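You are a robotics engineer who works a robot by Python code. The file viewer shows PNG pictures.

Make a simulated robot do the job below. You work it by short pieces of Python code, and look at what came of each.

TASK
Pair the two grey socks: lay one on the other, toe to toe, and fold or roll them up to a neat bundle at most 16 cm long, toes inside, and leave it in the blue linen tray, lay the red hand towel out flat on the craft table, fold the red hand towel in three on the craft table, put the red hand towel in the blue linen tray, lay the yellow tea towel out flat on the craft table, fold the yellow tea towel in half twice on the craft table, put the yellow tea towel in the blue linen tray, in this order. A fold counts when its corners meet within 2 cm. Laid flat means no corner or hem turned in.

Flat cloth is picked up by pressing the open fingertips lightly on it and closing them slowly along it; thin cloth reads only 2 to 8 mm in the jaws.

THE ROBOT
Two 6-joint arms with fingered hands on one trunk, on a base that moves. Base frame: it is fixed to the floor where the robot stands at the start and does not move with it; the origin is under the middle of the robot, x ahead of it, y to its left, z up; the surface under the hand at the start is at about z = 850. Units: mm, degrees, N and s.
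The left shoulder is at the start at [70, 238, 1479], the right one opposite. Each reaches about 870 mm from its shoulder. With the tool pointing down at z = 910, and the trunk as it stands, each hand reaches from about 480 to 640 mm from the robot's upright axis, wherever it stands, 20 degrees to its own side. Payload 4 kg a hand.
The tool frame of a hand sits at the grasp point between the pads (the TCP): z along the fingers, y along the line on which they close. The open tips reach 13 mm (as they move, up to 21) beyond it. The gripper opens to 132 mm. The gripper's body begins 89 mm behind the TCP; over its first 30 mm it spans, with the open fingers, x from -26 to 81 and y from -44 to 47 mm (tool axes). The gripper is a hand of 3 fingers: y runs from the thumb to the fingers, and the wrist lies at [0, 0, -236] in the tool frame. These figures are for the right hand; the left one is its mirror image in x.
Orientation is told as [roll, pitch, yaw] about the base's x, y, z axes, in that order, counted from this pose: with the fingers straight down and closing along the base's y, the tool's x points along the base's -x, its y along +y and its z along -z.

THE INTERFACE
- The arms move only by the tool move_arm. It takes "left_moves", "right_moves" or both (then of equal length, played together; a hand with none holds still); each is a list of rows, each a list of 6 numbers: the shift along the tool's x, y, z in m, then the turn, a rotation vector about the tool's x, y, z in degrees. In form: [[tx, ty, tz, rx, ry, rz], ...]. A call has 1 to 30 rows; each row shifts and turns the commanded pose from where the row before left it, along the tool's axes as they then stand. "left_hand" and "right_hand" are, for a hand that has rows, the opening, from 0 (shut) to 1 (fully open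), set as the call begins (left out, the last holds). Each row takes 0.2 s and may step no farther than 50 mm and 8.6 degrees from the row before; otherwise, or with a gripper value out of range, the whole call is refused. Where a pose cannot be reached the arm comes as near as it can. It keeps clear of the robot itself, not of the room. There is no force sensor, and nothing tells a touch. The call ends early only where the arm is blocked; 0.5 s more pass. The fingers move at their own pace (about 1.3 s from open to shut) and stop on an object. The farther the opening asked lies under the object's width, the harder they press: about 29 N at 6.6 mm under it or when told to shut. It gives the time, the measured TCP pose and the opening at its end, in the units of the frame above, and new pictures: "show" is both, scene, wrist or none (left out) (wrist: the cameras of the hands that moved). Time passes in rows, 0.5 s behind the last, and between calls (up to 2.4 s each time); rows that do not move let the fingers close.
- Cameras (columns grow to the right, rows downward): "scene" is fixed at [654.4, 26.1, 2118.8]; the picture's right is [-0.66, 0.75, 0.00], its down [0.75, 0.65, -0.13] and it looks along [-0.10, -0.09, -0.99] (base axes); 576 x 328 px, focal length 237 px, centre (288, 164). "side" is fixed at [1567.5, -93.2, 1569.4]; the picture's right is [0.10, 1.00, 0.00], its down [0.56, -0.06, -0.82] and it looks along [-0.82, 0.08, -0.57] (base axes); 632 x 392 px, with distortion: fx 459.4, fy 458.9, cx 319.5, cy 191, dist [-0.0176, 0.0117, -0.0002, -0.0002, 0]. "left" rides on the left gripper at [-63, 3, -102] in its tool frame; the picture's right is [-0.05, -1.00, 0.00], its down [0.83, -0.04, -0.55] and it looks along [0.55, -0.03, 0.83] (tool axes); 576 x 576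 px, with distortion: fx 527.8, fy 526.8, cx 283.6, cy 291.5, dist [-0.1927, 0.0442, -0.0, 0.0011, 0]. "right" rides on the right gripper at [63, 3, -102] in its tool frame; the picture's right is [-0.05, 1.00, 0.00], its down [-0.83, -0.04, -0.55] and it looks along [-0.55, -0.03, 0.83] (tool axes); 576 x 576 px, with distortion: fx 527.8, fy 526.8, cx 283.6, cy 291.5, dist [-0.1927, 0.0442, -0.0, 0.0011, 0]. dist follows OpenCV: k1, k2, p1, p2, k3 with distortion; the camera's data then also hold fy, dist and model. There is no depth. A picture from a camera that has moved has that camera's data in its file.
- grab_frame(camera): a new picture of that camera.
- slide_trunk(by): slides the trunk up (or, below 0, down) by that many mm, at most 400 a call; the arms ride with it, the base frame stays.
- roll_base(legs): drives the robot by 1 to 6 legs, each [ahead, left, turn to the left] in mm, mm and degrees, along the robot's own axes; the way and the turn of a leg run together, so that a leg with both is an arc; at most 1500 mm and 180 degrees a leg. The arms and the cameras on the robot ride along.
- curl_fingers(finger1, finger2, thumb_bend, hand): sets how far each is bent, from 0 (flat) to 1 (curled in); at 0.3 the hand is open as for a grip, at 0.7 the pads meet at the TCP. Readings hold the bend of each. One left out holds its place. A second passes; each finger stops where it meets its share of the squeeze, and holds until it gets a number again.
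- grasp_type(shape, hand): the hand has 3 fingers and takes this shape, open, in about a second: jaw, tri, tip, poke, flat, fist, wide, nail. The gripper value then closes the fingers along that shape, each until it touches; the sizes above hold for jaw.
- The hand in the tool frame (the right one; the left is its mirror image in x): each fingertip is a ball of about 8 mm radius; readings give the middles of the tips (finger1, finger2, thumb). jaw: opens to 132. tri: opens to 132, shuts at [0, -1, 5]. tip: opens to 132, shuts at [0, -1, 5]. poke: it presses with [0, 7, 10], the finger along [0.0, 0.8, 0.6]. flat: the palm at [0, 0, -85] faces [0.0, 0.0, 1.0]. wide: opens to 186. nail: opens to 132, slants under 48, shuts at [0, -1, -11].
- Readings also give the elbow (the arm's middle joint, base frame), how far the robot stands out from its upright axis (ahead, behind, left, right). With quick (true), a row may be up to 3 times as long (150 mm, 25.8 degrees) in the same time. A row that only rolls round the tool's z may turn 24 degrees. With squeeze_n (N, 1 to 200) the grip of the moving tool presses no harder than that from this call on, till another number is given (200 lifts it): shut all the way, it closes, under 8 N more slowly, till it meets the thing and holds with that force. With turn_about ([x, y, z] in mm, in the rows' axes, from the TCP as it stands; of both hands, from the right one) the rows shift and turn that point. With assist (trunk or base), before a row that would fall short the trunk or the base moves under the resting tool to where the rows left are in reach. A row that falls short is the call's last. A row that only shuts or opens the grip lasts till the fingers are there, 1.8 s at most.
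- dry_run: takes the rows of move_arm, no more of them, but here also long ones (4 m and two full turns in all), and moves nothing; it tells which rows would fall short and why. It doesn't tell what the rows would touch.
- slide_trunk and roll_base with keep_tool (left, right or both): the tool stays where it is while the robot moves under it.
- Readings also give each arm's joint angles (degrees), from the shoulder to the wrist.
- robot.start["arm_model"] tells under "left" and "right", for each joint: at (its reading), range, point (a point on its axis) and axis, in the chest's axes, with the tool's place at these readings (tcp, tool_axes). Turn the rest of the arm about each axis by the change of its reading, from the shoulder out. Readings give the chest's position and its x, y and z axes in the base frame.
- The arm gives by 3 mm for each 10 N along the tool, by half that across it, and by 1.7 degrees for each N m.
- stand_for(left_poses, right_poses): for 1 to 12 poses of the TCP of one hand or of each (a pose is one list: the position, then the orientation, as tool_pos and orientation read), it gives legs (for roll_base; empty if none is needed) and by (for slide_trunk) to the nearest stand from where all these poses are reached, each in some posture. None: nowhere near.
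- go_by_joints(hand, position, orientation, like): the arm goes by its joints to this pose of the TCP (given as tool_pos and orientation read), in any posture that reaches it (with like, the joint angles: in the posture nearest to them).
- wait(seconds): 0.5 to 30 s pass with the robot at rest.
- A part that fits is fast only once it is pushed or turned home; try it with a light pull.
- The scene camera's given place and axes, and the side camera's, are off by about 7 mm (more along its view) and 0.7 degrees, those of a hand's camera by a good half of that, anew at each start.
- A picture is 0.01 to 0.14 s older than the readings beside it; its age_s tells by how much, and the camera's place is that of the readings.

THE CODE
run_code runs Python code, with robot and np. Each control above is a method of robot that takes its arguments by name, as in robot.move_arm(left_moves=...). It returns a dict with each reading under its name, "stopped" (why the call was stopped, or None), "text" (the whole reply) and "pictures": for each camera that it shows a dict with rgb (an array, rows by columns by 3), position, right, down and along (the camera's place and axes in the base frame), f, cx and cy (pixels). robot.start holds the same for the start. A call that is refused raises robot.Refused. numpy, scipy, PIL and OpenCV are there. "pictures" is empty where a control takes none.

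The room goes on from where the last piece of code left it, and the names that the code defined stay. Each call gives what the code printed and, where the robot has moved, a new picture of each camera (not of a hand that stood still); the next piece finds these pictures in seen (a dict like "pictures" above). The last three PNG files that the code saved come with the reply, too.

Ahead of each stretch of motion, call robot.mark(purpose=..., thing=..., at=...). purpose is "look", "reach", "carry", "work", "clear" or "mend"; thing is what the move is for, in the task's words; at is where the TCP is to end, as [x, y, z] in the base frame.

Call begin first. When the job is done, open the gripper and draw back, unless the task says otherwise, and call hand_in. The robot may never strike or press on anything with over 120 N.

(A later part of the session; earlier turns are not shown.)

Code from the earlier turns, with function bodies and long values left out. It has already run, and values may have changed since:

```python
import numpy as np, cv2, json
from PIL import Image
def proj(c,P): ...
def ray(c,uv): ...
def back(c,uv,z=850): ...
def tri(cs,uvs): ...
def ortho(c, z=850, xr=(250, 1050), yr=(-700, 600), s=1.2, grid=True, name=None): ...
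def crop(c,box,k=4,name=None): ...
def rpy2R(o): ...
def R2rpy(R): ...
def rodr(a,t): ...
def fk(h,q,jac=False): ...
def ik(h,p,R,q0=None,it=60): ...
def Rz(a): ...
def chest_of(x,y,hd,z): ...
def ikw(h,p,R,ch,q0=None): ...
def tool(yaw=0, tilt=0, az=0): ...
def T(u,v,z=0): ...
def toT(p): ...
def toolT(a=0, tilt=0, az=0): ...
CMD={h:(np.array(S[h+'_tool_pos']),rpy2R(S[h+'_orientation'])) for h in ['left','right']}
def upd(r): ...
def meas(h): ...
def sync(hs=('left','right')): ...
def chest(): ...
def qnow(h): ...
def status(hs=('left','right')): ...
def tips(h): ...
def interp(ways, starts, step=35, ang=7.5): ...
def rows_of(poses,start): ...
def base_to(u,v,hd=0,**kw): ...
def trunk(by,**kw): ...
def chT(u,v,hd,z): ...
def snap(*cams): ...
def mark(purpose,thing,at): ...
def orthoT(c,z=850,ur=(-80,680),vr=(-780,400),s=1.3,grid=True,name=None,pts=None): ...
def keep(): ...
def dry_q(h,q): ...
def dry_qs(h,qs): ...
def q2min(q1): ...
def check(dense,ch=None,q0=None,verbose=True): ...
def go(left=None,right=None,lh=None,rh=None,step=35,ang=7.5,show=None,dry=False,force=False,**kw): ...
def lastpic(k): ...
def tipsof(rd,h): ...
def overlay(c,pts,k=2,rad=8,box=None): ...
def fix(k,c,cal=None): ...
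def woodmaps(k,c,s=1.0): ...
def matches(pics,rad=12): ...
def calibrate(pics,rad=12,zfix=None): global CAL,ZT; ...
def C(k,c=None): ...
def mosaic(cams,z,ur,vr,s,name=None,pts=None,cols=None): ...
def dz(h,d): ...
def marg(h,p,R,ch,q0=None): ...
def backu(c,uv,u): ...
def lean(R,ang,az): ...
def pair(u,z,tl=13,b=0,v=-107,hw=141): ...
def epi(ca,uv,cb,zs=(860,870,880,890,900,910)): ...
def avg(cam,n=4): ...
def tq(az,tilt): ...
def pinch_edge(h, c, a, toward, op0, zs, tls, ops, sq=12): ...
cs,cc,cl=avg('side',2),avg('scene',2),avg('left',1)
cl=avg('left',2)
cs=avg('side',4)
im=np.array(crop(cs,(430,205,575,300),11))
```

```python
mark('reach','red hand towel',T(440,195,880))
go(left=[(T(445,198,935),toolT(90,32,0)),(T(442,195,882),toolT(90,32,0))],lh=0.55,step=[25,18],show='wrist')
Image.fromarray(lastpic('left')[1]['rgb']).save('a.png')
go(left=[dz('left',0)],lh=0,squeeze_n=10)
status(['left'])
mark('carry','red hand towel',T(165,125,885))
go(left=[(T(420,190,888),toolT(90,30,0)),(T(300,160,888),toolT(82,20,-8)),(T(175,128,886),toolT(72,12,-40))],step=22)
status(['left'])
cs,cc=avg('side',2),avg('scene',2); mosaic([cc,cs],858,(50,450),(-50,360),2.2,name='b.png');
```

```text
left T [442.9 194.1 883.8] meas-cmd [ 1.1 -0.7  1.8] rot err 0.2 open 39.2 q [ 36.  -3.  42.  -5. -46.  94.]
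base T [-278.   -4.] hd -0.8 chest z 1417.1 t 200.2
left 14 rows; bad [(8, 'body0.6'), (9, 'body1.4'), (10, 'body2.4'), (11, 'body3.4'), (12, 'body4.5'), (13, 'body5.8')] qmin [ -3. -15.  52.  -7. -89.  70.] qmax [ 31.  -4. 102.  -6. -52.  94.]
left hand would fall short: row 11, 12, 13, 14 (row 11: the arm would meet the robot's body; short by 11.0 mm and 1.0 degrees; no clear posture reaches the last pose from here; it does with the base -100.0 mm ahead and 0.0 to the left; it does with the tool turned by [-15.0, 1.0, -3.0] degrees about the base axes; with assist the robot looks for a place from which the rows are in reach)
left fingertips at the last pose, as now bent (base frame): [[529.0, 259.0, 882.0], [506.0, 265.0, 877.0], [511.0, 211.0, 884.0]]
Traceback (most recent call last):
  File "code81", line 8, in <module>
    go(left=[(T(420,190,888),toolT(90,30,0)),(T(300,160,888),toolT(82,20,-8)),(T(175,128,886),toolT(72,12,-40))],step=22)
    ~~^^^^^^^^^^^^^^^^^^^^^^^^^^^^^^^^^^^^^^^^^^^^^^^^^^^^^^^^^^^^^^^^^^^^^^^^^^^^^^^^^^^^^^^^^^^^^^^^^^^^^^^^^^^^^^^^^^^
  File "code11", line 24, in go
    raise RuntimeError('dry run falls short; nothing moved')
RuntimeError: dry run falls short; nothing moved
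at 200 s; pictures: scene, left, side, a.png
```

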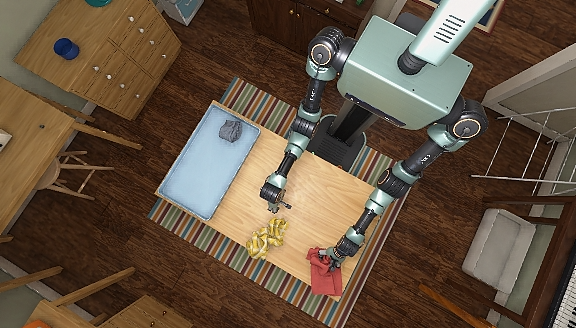

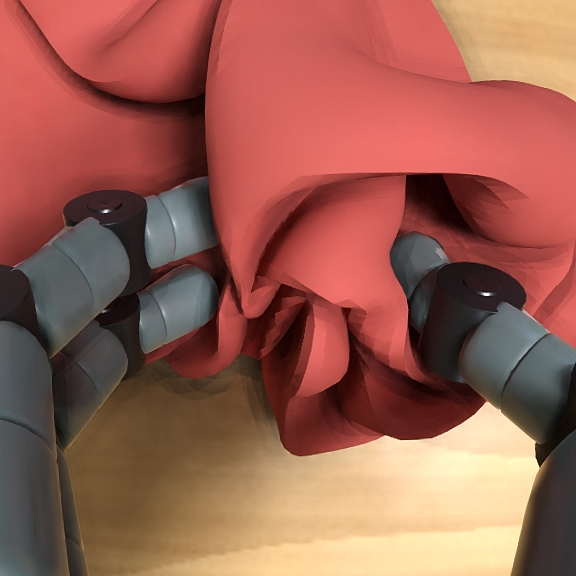

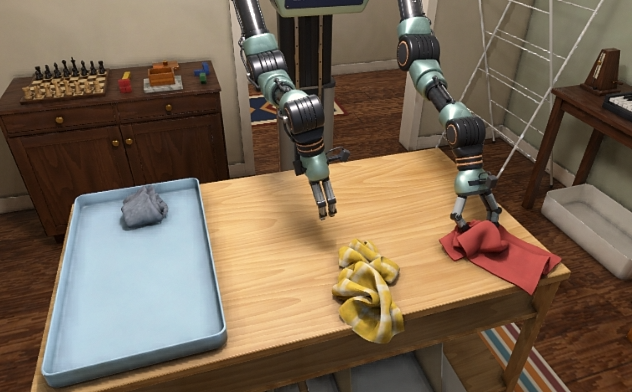

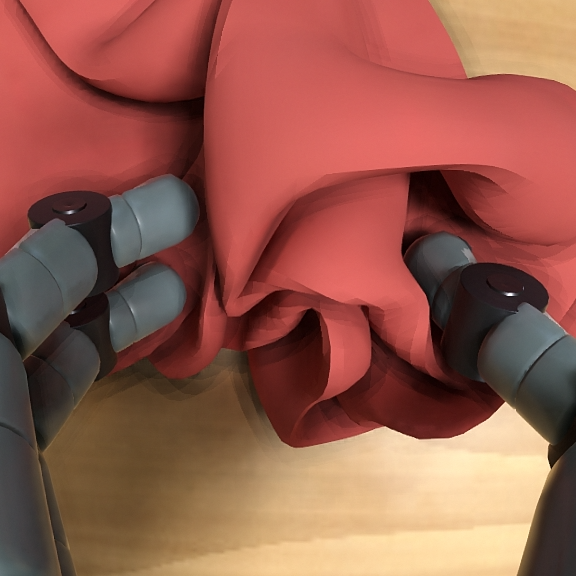

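```python
keep()
go(left=[(T(420,192,888),toolT(90,30,0)),(T(300,170,888),toolT(80,21,-25)),(T(175,140,887),toolT(68,17,-65))],step=22,lh=0)
status(['left'])
cs,cc=avg('side',2),avg('scene',2); mosaic([cc,cs],858,(50,450),(-50,360),2.2,name='b.png');
```

```text
left T [174.6 141.2 886.8] meas-cmd [-0.6  1.1 -0.2] rot err 0.3 open 25.5 q [ -0.  -5.  99.  11. -90.  69.]
base T [-278.   -4.] hd -0.8 chest z 1417.1 t 203.8
at 204 s; pictures: scene, left, side, b.png
```

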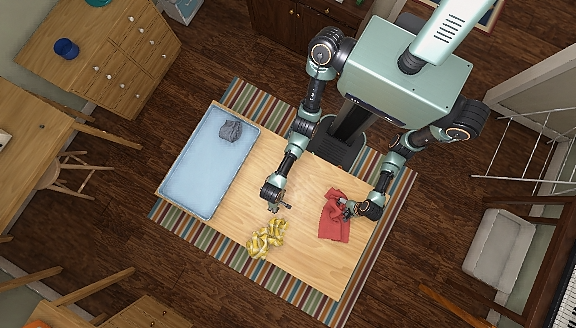

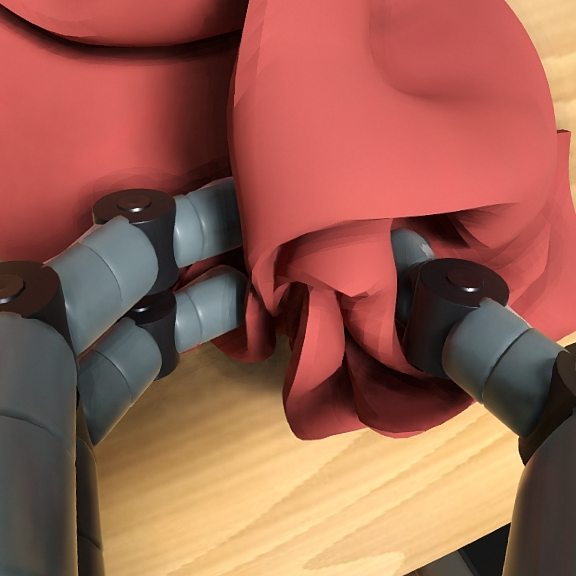

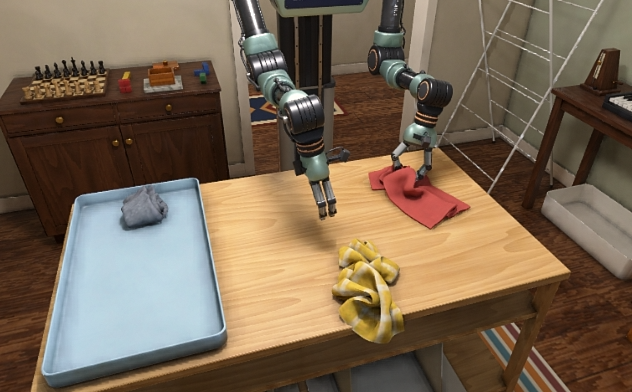

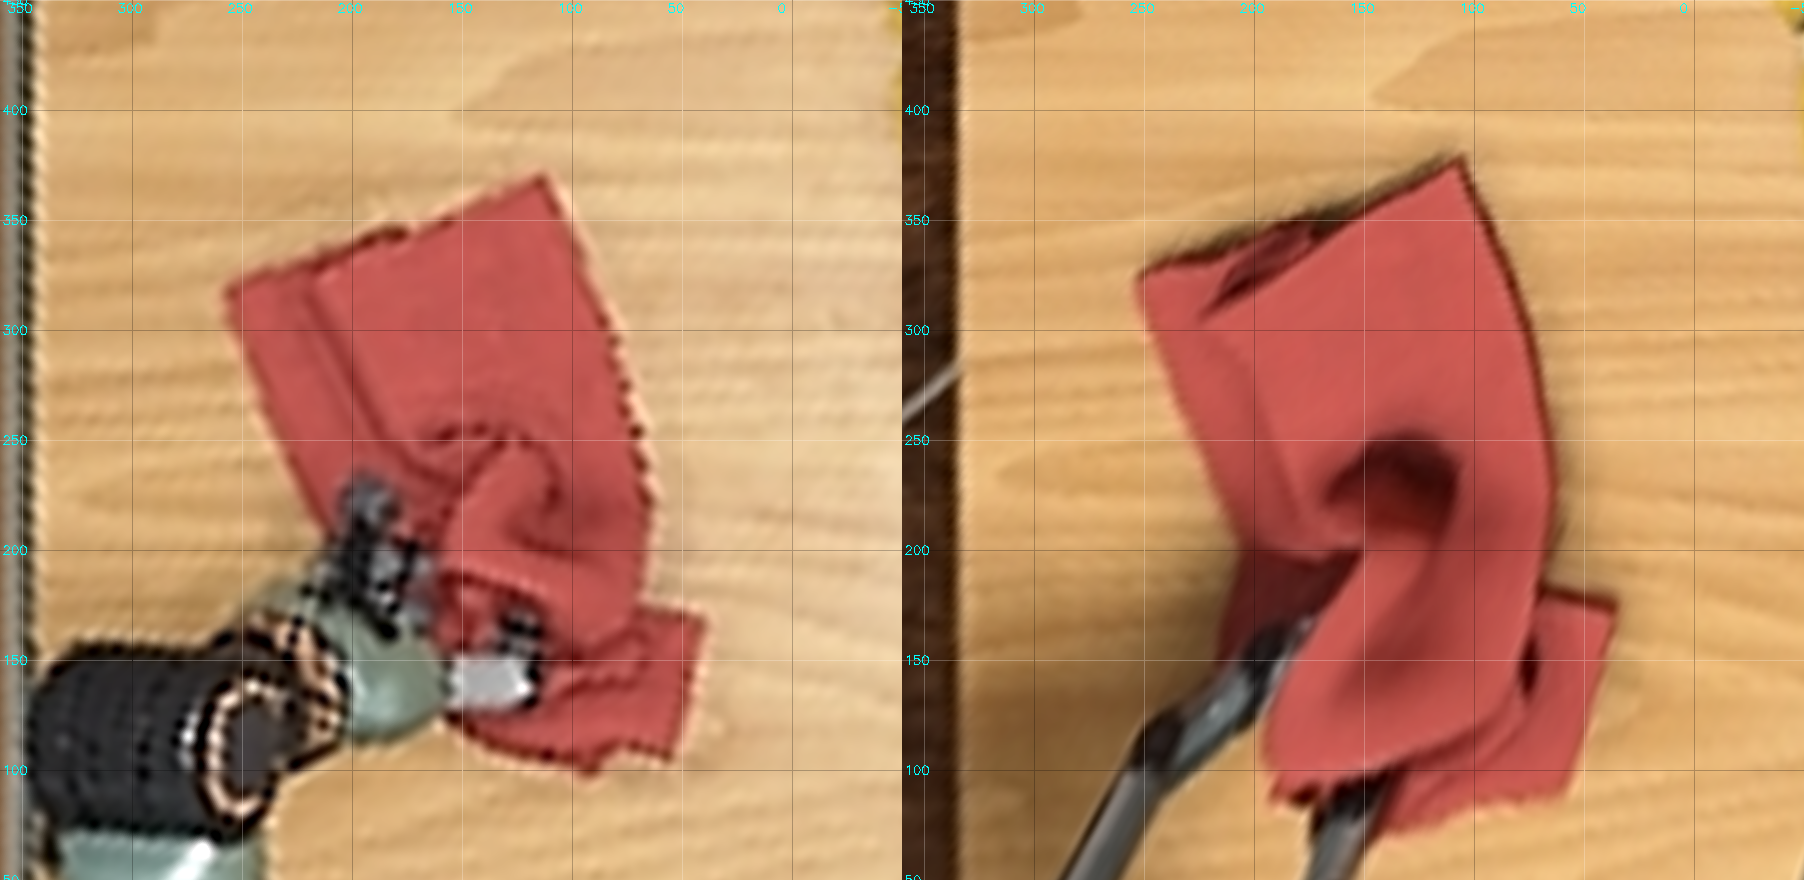

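```python
keep()
go(left=[(T(127,142,886),toolT(68,17,-70))],step=16)
mark('clear','red hand towel',T(140,160,950))
go(left=[(T(127,143,889),toolT(68,17,-70)),(T(127,146,900),toolT(68,17,-70)),(T(140,165,955),toolT(74,12,-70))],lh=0.5,step=[2,6,22])
mark('reach','left corner of the red hand towel',T(245,232,900))
go(left=[(T(225,240,935),toolT(100)),(T(245,235,905),toolT(112))],lh=0.26,step=35,ang=8.5)
status(['left'])
cl,cc=avg('left',1),avg('scene',2); mosaic([cl,cc],853,(150,370),(80,320),3.6,name='b.png',pts=toT(tips('left')));
```

```text
left T [244.8 233.9 904. ] meas-cmd [ 0.  -1.1 -1. ] rot err 0.4 open 34.2 q [ 18.   1.  81.   1. -99. 112.]
base T [-278.   -4.] hd -0.8 chest z 1417.1 t 208.5
at 208 s; pictures: scene, left, side, b.png
```

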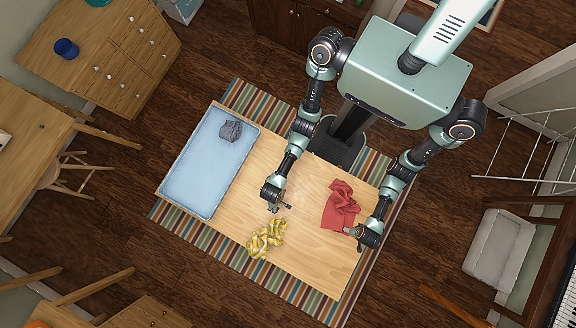

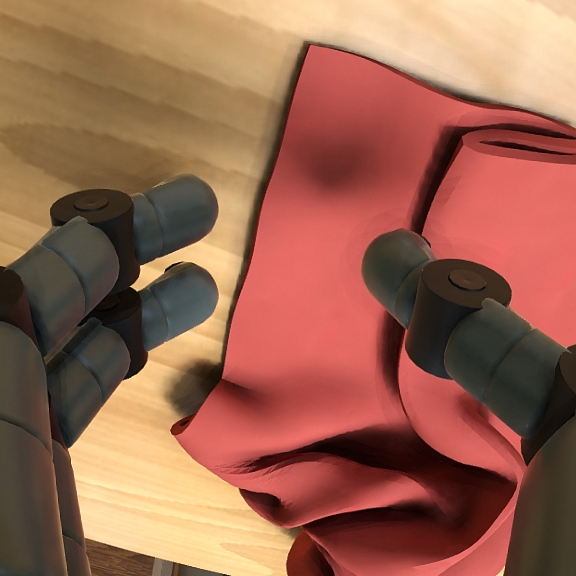

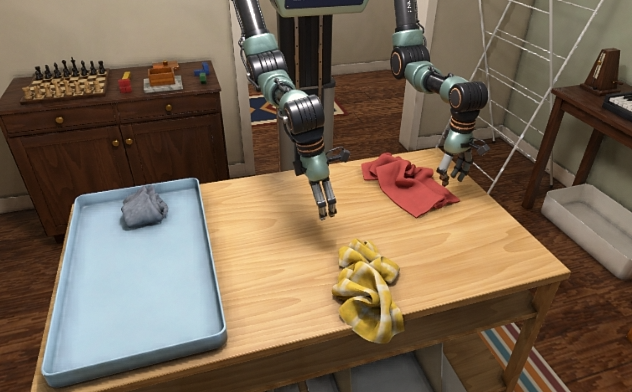

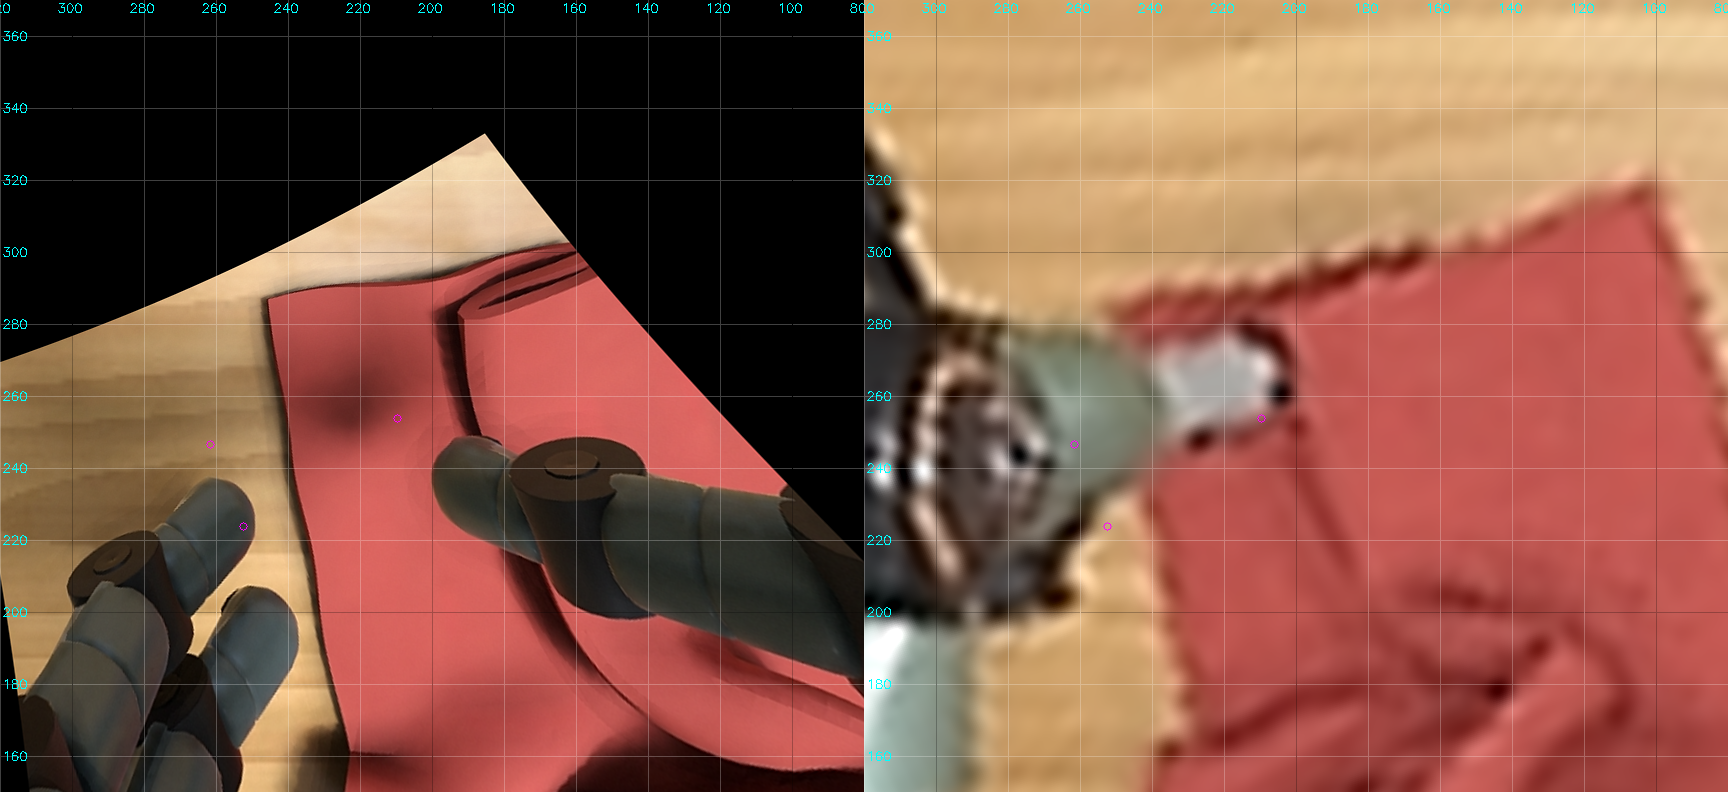

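```python
keep()
c5=(270.5,230)
go(left=[(T(266,233,880),toolT(101,3,-80)),(T(*c5,871),toolT(100,3,-80)),(T(*c5,863),toolT(100,3,-80))],step=[20,8,4],show='wrist')
print(toT(tips('left')).round(1),(meas('left')[0]-CMD['left'][0]).round(1))
Image.fromarray(lastpic('left')[1]['rgb']).save('a.png')
pinch_edge('left',c5,100,-80,34,(863,863,863.5),(4,5,5),(22,10,0),12)
```

```text
[[280.  256.3 860.3]
 [255.7 252.  860.3]
 [276.4 204.1 863.1]] [1.7 0.3 3.5]
26.6 [[279.9, 245.6, 859.7], [256.6, 242.5, 859.5], [275.1, 203.7, 863.1]] [ 0.1 -0.5  2.7]
15.0 [[284.5, 232.3, 859.0], [260.9, 226.3, 859.5], [275.5, 210.8, 864.1]] [ 2.  -0.4  0.2]
9.6 [[282.5, 231.0, 858.0], [259.8, 225.0, 859.2], [274.5, 212.0, 862.7]] [ 0.2  0.3 -0.1]
at 212 s; pictures: scene, left, side, a.png
```

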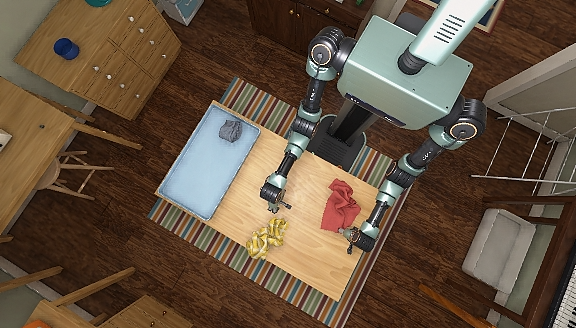

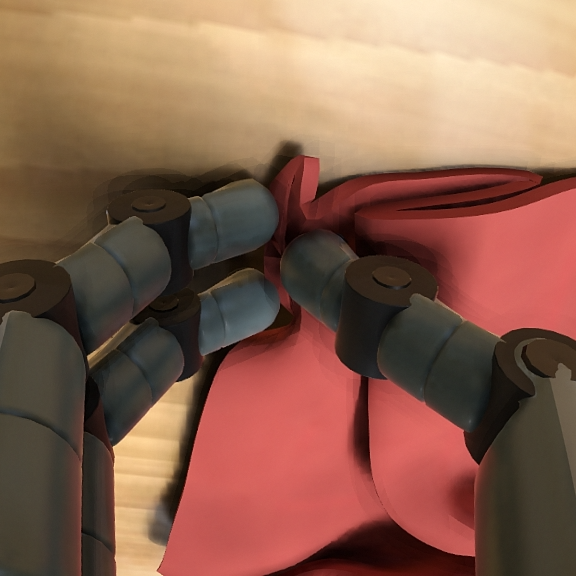

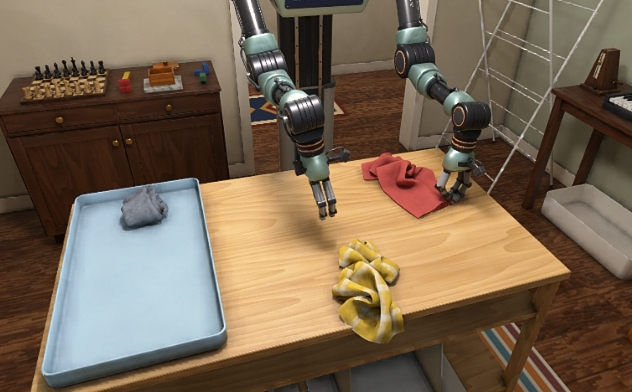

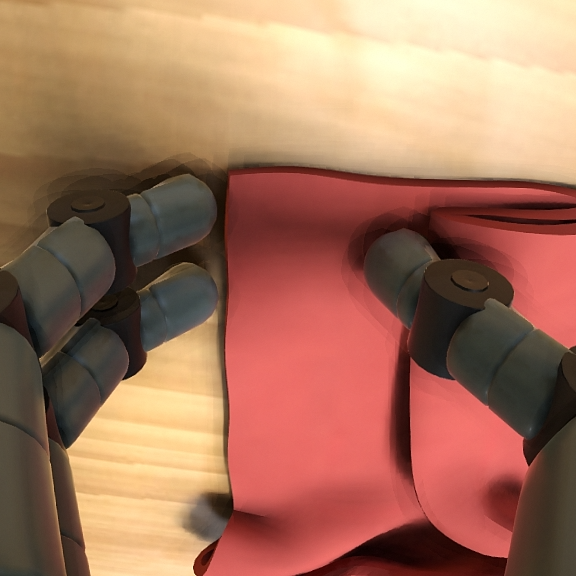

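```python
keep()
mark('work','left corner of the red hand towel',T(285,310,885))
go(left=[(T(273,222,874),toolT(100,4,-80)),(T(275,255,886),toolT(98,6,-82)),(T(285,310,886),toolT(92,10,-88))],step=[5,12,14])
status(['left'])
cl,cc,cs=avg('left',1),avg('scene',2),avg('side',2); crop(cl,(150,100,450,400),3.5,'a.png'); mosaic([cc,cs],853,(20,400),(0,360),2.4,name='b.png');
```

```text
left T [286.  308.5 885.7] meas-cmd [ 1.3 -1.3 -0.3] rot err 0.1 open 7.5 q [ 27.  14.  62.  23. -90.  86.]
base T [-278.   -4.] hd -0.8 chest z 1416.0 t 215.1
at 215 s; pictures: scene, left, side, a.png, b.png
```

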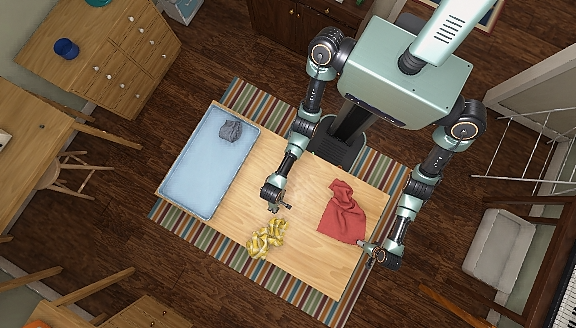

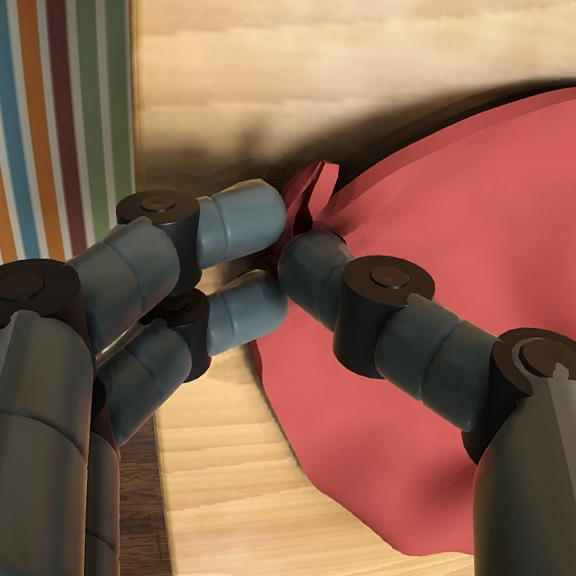

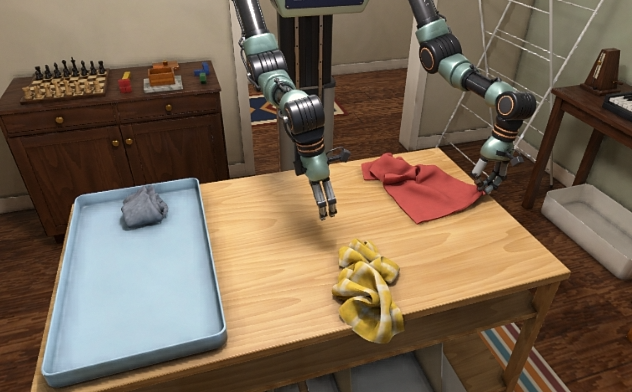

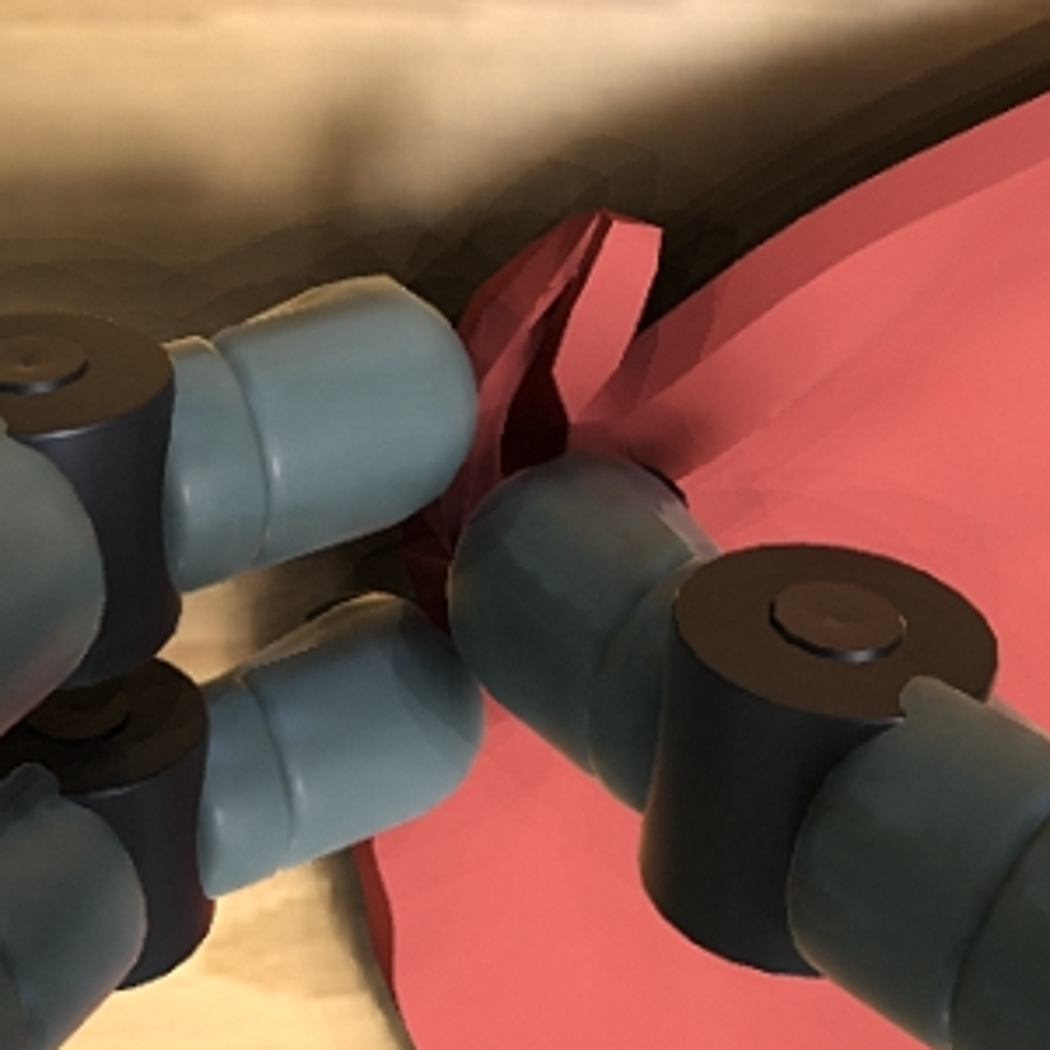

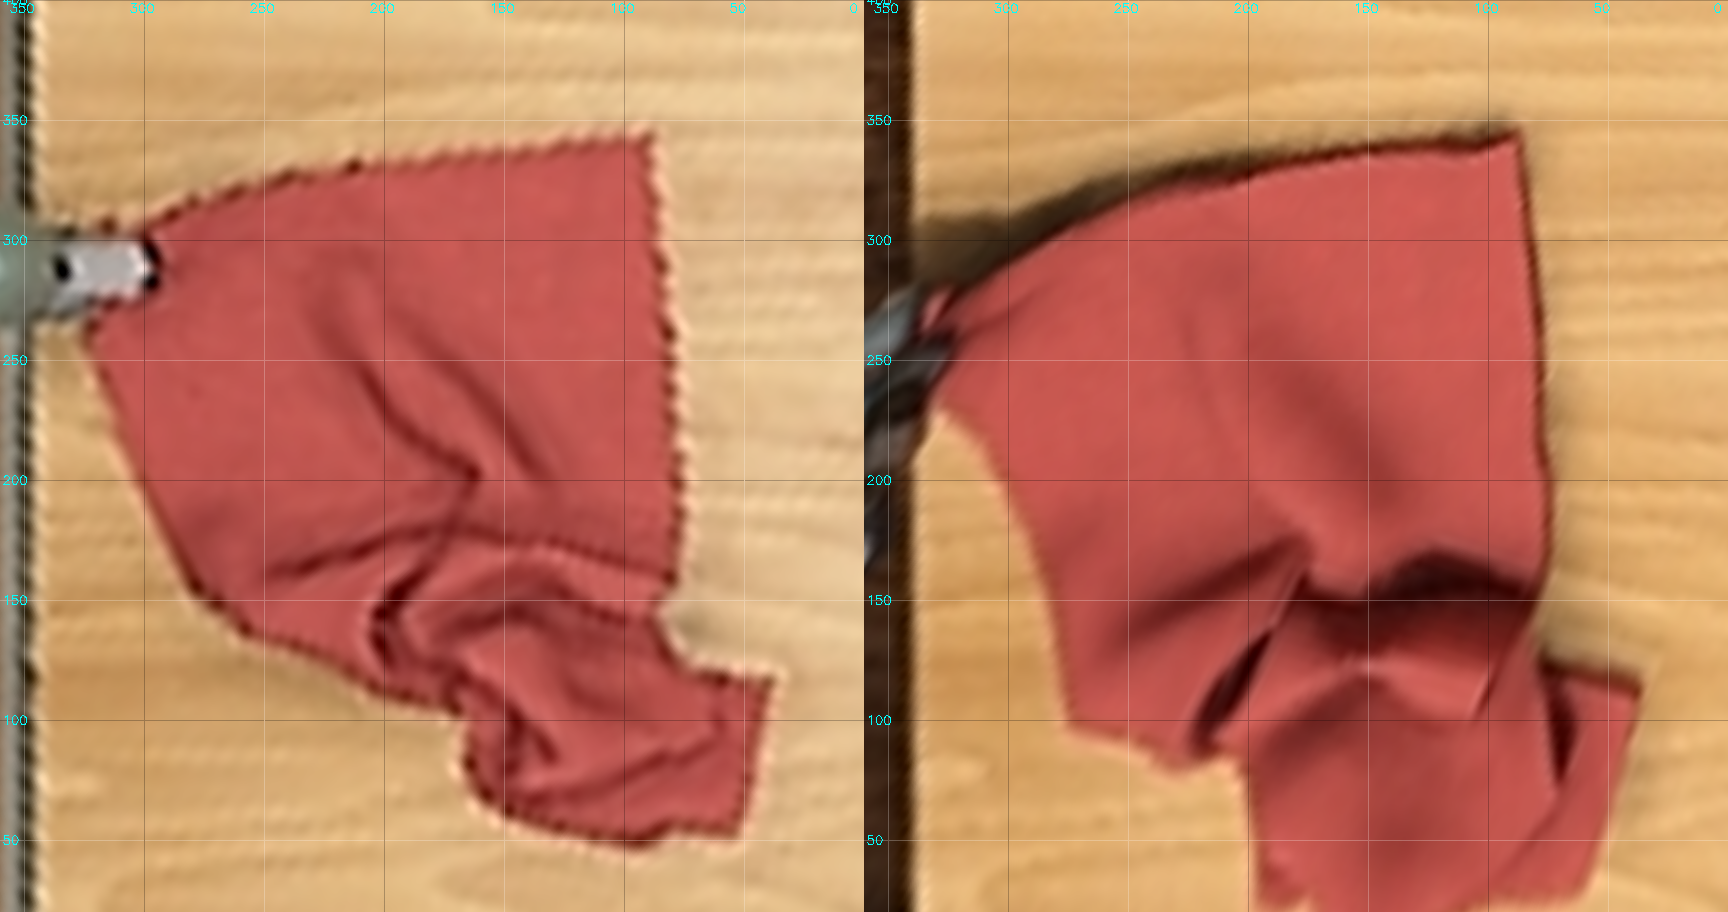

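```python
keep()
for vb in (205,215,225,235):
    ch=chT(-272,vb,0,1416)
    print(vb,marg('left',*CMD['left'],ch),marg('right',T(320,105,864),toolT(-85,3,95),ch),marg('right',T(320,100,905),toolT(-85,3,95),ch))
```

```text
205 {'e': 0.0, 'body': 1.0, 'q': [27.0, -11.0, 63.0, 0.0, -89.0, 97.0]} {'e': 0.0, 'body': 4.2, 'q': [40.0, -12.0, 38.0, -6.0, -78.0, 94.0]} {'e': 0.0, 'body': 2.7, 'q': [37.0, -13.0, 51.0, -7.0, -88.0, 93.0]}
215 {'e': 0.0, 'body': 0.0, 'q': [27.0, -12.0, 62.0, -1.0, -89.0, 97.0]} {'e': 0.0, 'body': 4.9, 'q': [39.0, -11.0, 40.0, -6.0, -79.0, 93.0]} {'e': 0.0, 'body': 3.5, 'q': [36.0, -12.0, 52.0, -6.0, -89.0, 92.0]}
225 {'e': 0.0, 'body': -1.0, 'q': [28.0, -13.0, 61.0, -2.0, -88.0, 98.0]} {'e': 0.0, 'body': 5.6, 'q': [38.0, -10.0, 41.0, -5.0, -80.0, 92.0]} {'e': 0.0, 'body': 4.4, 'q': [36.0, -11.0, 53.0, -6.0, -89.0, 91.0]}
235 {'e': 0.0, 'body': -1.9, 'q': [28.0, -14.0, 60.0, -3.0, -88.0, 99.0]} {'e': 0.0, 'body': 6.4, 'q': [38.0, -9.0, 42.0, -4.0, -80.0, 92.0]} {'e': 0.0, 'body': 5.3, 'q': [35.0, -10.0, 54.0, -5.0, -89.0, 91.0]}
at 215 s; pictures: none, as the robot has not moved
```

```python
mark('reach','right corner of the red hand towel',T(320,105,864))
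base_to(-274,198,0,keep_tool='left')
go(right=[(T(318,80,935),toolT(-45,4,90)),(T(320,100,902),toolT(-85,3,95))],rh=0.4,ang=8.5)
status()
cr,cc=avg('right',1),avg('scene',2); mosaic([cr,cc],853,(220,400),(20,200),4.4,name='b.png',pts=toT(tips('right')));
```

```text
left T [285.  305.1 886.5] meas-cmd [-0.3 -0.1  0.2] rot err 0.1 open 7.5 q [ 26. -10.  64.   1. -89.  96.]
right T [319.  101.4 905.8] meas-cmd [-1.3  1.2  3.8] rot err 0.1 open 52.9 q [ 36. -14.  50.  -8. -87.  94.]
base T [-270.  196.] hd -0.1 chest z 1417.2 t 223.6
at 224 s; pictures: scene, right, left, side, b.png
```

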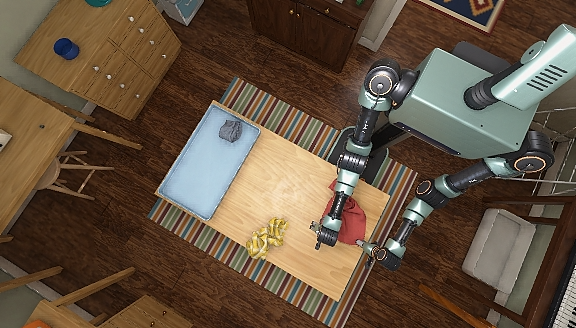

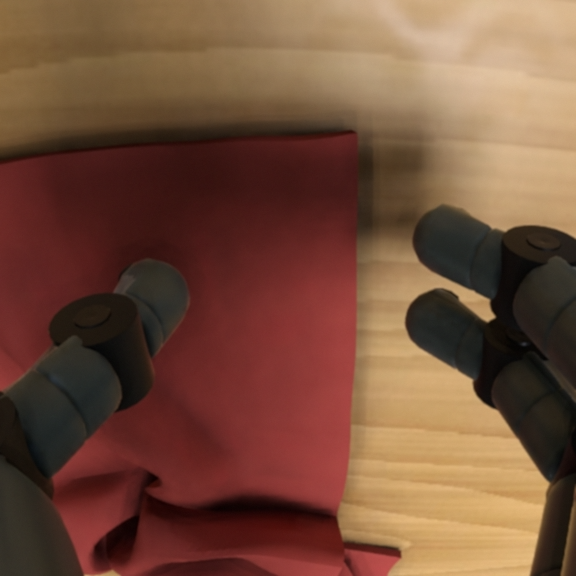

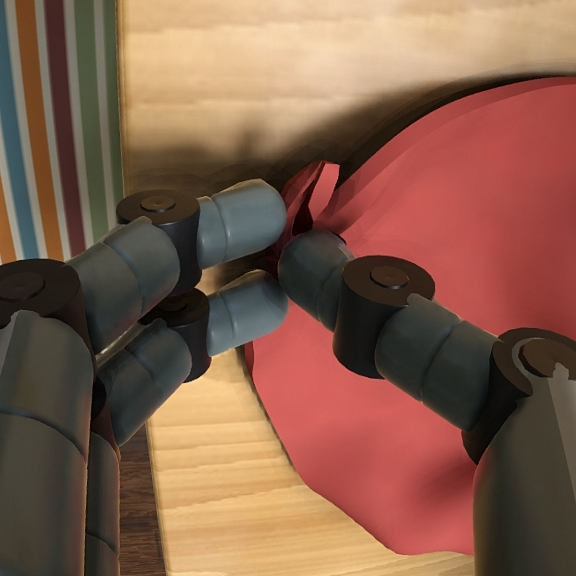

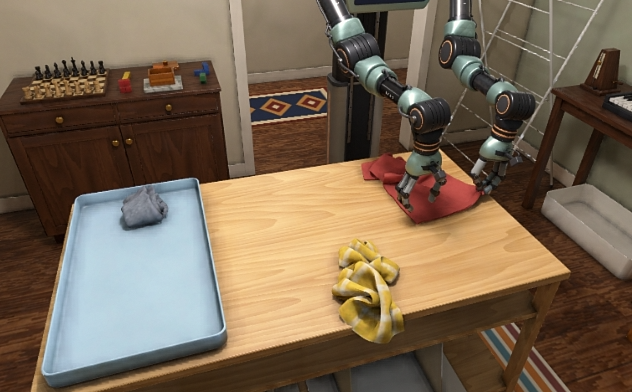

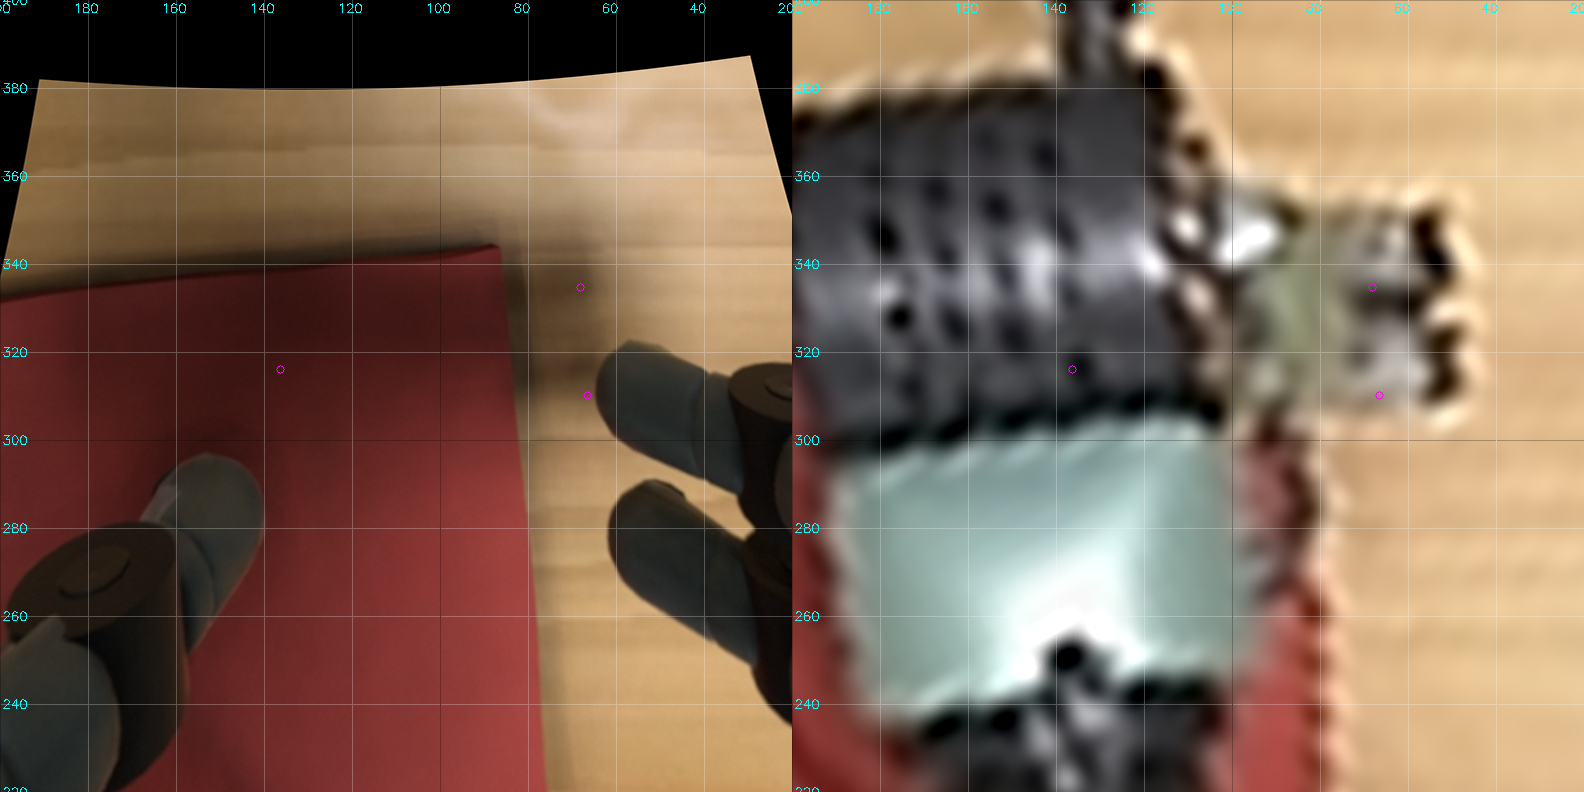

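```python
keep()
c6=(320,104)
go(right=[(T(*c6,873),toolT(-85,2.5,95)),(T(*c6,863),toolT(-85,2.5,95))],step=[16,5])
print(toT(tips('right')).round(1),(meas('right')[0]-CMD['right'][0]).round(1))
pinch_edge('right',c6,-85,95,53,(863,863,863,863.5),(3,4,5,5),(39,25,12,0),12)
```

```text
[[334.7  71.8 859.3]
 [310.   70.1 858.8]
 [316.  140.  864.3]] [-1.3  0.7  3.2]
44.0 [[332.2, 83.1, 859.3], [308.6, 82.9, 859.5], [315.5, 142.4, 863.2]] [-1.6  1.2  2.7]
21.1 [[330.7, 107.0, 862.9], [306.9, 105.3, 862.8], [316.9, 130.1, 866.8]] [-1.2  1.2  3.1]
11.8 [[330.9, 117.0, 862.1], [307.0, 115.1, 862.6], [317.1, 135.6, 866.2]] [-0.1  0.9  3.7]
7.4 [[329.3, 119.7, 861.5], [305.3, 118.6, 861.7], [316.3, 138.1, 865.1]] [-1.9  1.5  3.1]
at 228 s; pictures: scene, right, side
```

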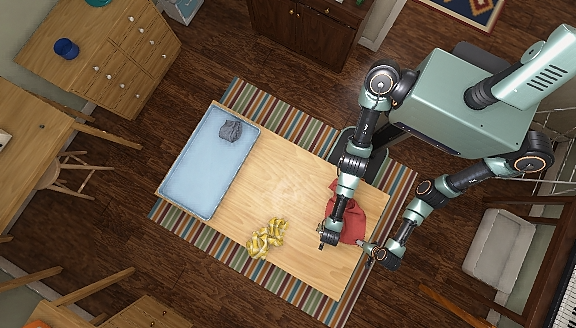

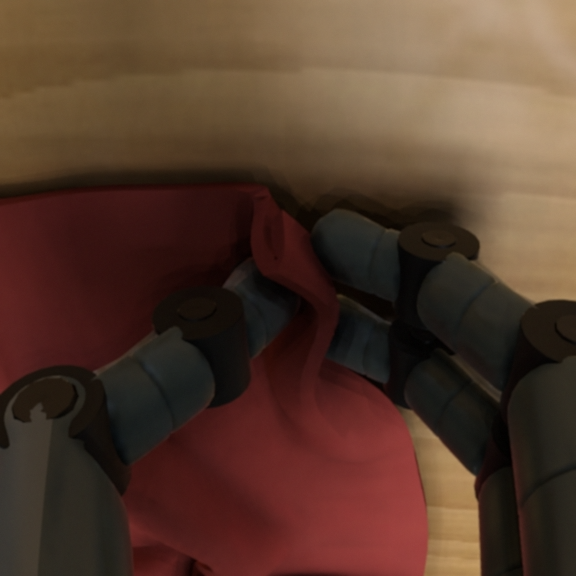

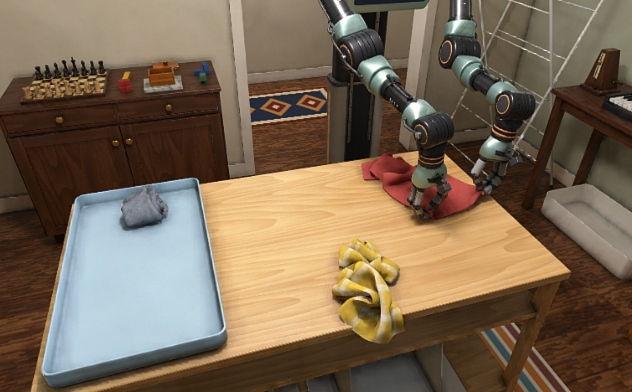

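```python
status()
print(chest())
for k in ['scene','side','left','right']:
    c=avg(k,2)
    globals()['c_'+k]=c
from PIL import Image
Image.fromarray(c_left['rgb'].astype(np.uint8)).save('l.png')
Image.fromarray(c_right['rgb'].astype(np.uint8)).save('r.png')
crop(c_side,(150,60,520,330),3,'s.png')
import inspect
```

```text
left T [285.1 305.1 886.5] meas-cmd [-0.2 -0.1  0.2] rot err 0.1 open 7.5 q [ 26. -10.  64.   1. -89.  96.]
right T [316.5 128.3 866.6] meas-cmd [-1.9  1.5  3.1] rot err 0.3 open 7.4 q [ 40. -15.  37.  -6. -77.  96.]
base T [-270.  196.] hd -0.1 chest z 1416.9 t 227.7
(array([  66.9,  215.1, 1416.9]), array([[ 9.780e-01, -2.085e-01,  2.900e-03],
       [ 2.085e-01,  9.780e-01,  7.000e-04],
       [-3.000e-03, -1.000e-04,  1.000e+00]]))
at 228 s; pictures: l.png, r.png, s.png
```

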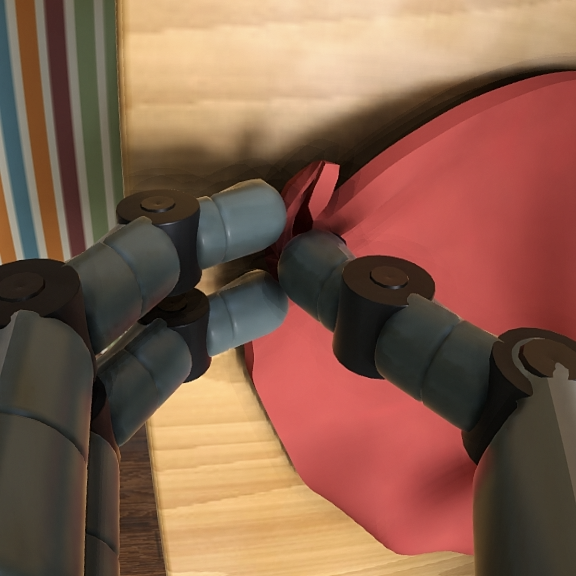

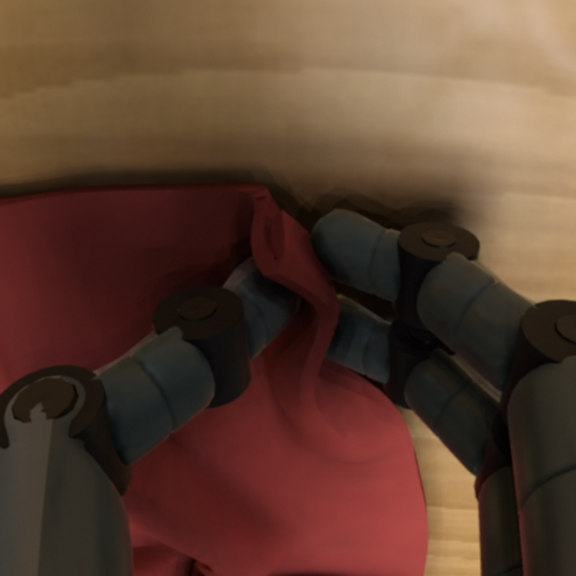

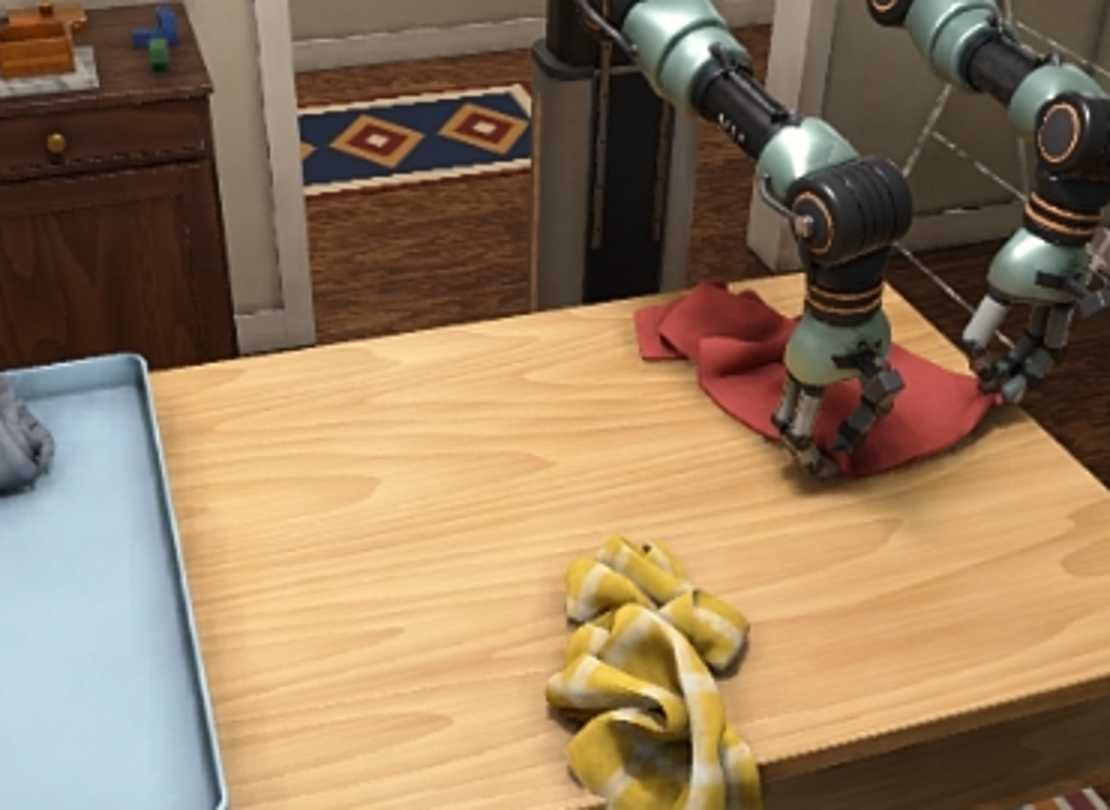

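```python
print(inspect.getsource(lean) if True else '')
def Rh(h,tilt,yaw,a0=90):
    # lateral closing axis; tips tilted forward by tilt, then the whole yawed inward by yaw
    s=1 if h=='left' else -1
    R=toolT(s*a0,tilt,0)
    return Rz(-s*yaw)@R
for chz in (1417,1482):
  ch=chT(-270,196,0,chz)
  for (u,z,tilt,yaw) in [(300,950,10,5),(300,1000,20,10),(300,1100,35,15),(310,1200,50,22),(320,1300,60,22),(330,1350,65,22),(330,1400,70,22)]:
    print(chz,u,z,tilt,yaw,marg('left',T(u,290,z),Rh('left',tilt,yaw),ch),marg('right',T(u,102,z),Rh('right',tilt,yaw),ch))
```

```text
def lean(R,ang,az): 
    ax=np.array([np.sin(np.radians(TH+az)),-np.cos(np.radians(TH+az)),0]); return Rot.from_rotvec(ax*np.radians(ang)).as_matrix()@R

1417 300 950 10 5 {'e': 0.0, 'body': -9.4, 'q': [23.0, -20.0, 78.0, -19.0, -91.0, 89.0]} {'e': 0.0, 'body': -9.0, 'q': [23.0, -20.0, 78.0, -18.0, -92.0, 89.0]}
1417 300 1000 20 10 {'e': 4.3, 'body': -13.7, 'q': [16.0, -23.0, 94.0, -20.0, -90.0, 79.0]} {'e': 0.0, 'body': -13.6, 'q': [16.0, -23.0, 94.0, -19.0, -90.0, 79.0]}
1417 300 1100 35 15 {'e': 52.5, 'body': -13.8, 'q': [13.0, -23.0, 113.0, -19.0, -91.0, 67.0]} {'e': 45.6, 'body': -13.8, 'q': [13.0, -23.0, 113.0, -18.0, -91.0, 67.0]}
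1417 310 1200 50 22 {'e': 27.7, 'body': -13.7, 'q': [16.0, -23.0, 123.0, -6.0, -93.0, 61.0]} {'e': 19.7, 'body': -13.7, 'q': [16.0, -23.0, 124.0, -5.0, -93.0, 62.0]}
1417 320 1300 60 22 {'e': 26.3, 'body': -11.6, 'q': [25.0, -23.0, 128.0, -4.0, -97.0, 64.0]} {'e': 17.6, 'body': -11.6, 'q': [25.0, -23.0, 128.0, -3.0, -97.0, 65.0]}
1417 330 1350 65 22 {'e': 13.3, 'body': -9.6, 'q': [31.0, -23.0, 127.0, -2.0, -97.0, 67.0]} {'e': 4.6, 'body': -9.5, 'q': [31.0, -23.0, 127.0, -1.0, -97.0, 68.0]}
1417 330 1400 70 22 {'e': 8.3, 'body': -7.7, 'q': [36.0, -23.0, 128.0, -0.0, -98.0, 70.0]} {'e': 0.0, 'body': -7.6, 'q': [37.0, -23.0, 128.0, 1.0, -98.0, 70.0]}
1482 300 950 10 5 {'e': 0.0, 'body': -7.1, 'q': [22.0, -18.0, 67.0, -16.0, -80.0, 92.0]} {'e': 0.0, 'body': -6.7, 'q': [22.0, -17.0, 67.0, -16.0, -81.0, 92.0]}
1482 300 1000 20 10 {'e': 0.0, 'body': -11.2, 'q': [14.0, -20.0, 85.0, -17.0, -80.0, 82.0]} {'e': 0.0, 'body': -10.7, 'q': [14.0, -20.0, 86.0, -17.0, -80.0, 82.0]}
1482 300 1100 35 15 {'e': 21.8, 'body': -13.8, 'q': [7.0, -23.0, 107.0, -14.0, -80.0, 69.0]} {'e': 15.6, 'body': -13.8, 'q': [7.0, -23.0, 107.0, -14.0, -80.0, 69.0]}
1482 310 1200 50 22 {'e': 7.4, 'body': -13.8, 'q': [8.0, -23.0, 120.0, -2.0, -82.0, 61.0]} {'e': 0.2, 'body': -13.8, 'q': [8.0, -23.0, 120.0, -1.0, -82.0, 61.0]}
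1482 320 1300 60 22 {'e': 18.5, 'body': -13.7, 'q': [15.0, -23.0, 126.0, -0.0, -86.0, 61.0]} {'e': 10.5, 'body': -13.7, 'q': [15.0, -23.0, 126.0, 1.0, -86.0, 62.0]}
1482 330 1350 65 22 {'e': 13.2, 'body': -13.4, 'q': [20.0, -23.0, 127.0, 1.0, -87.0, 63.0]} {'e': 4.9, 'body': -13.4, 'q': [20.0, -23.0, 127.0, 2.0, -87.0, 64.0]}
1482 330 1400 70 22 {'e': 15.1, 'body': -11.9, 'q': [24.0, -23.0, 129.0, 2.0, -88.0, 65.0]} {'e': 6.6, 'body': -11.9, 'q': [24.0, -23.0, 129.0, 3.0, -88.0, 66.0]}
at 228 s; pictures: none, as the robot has not moved
```

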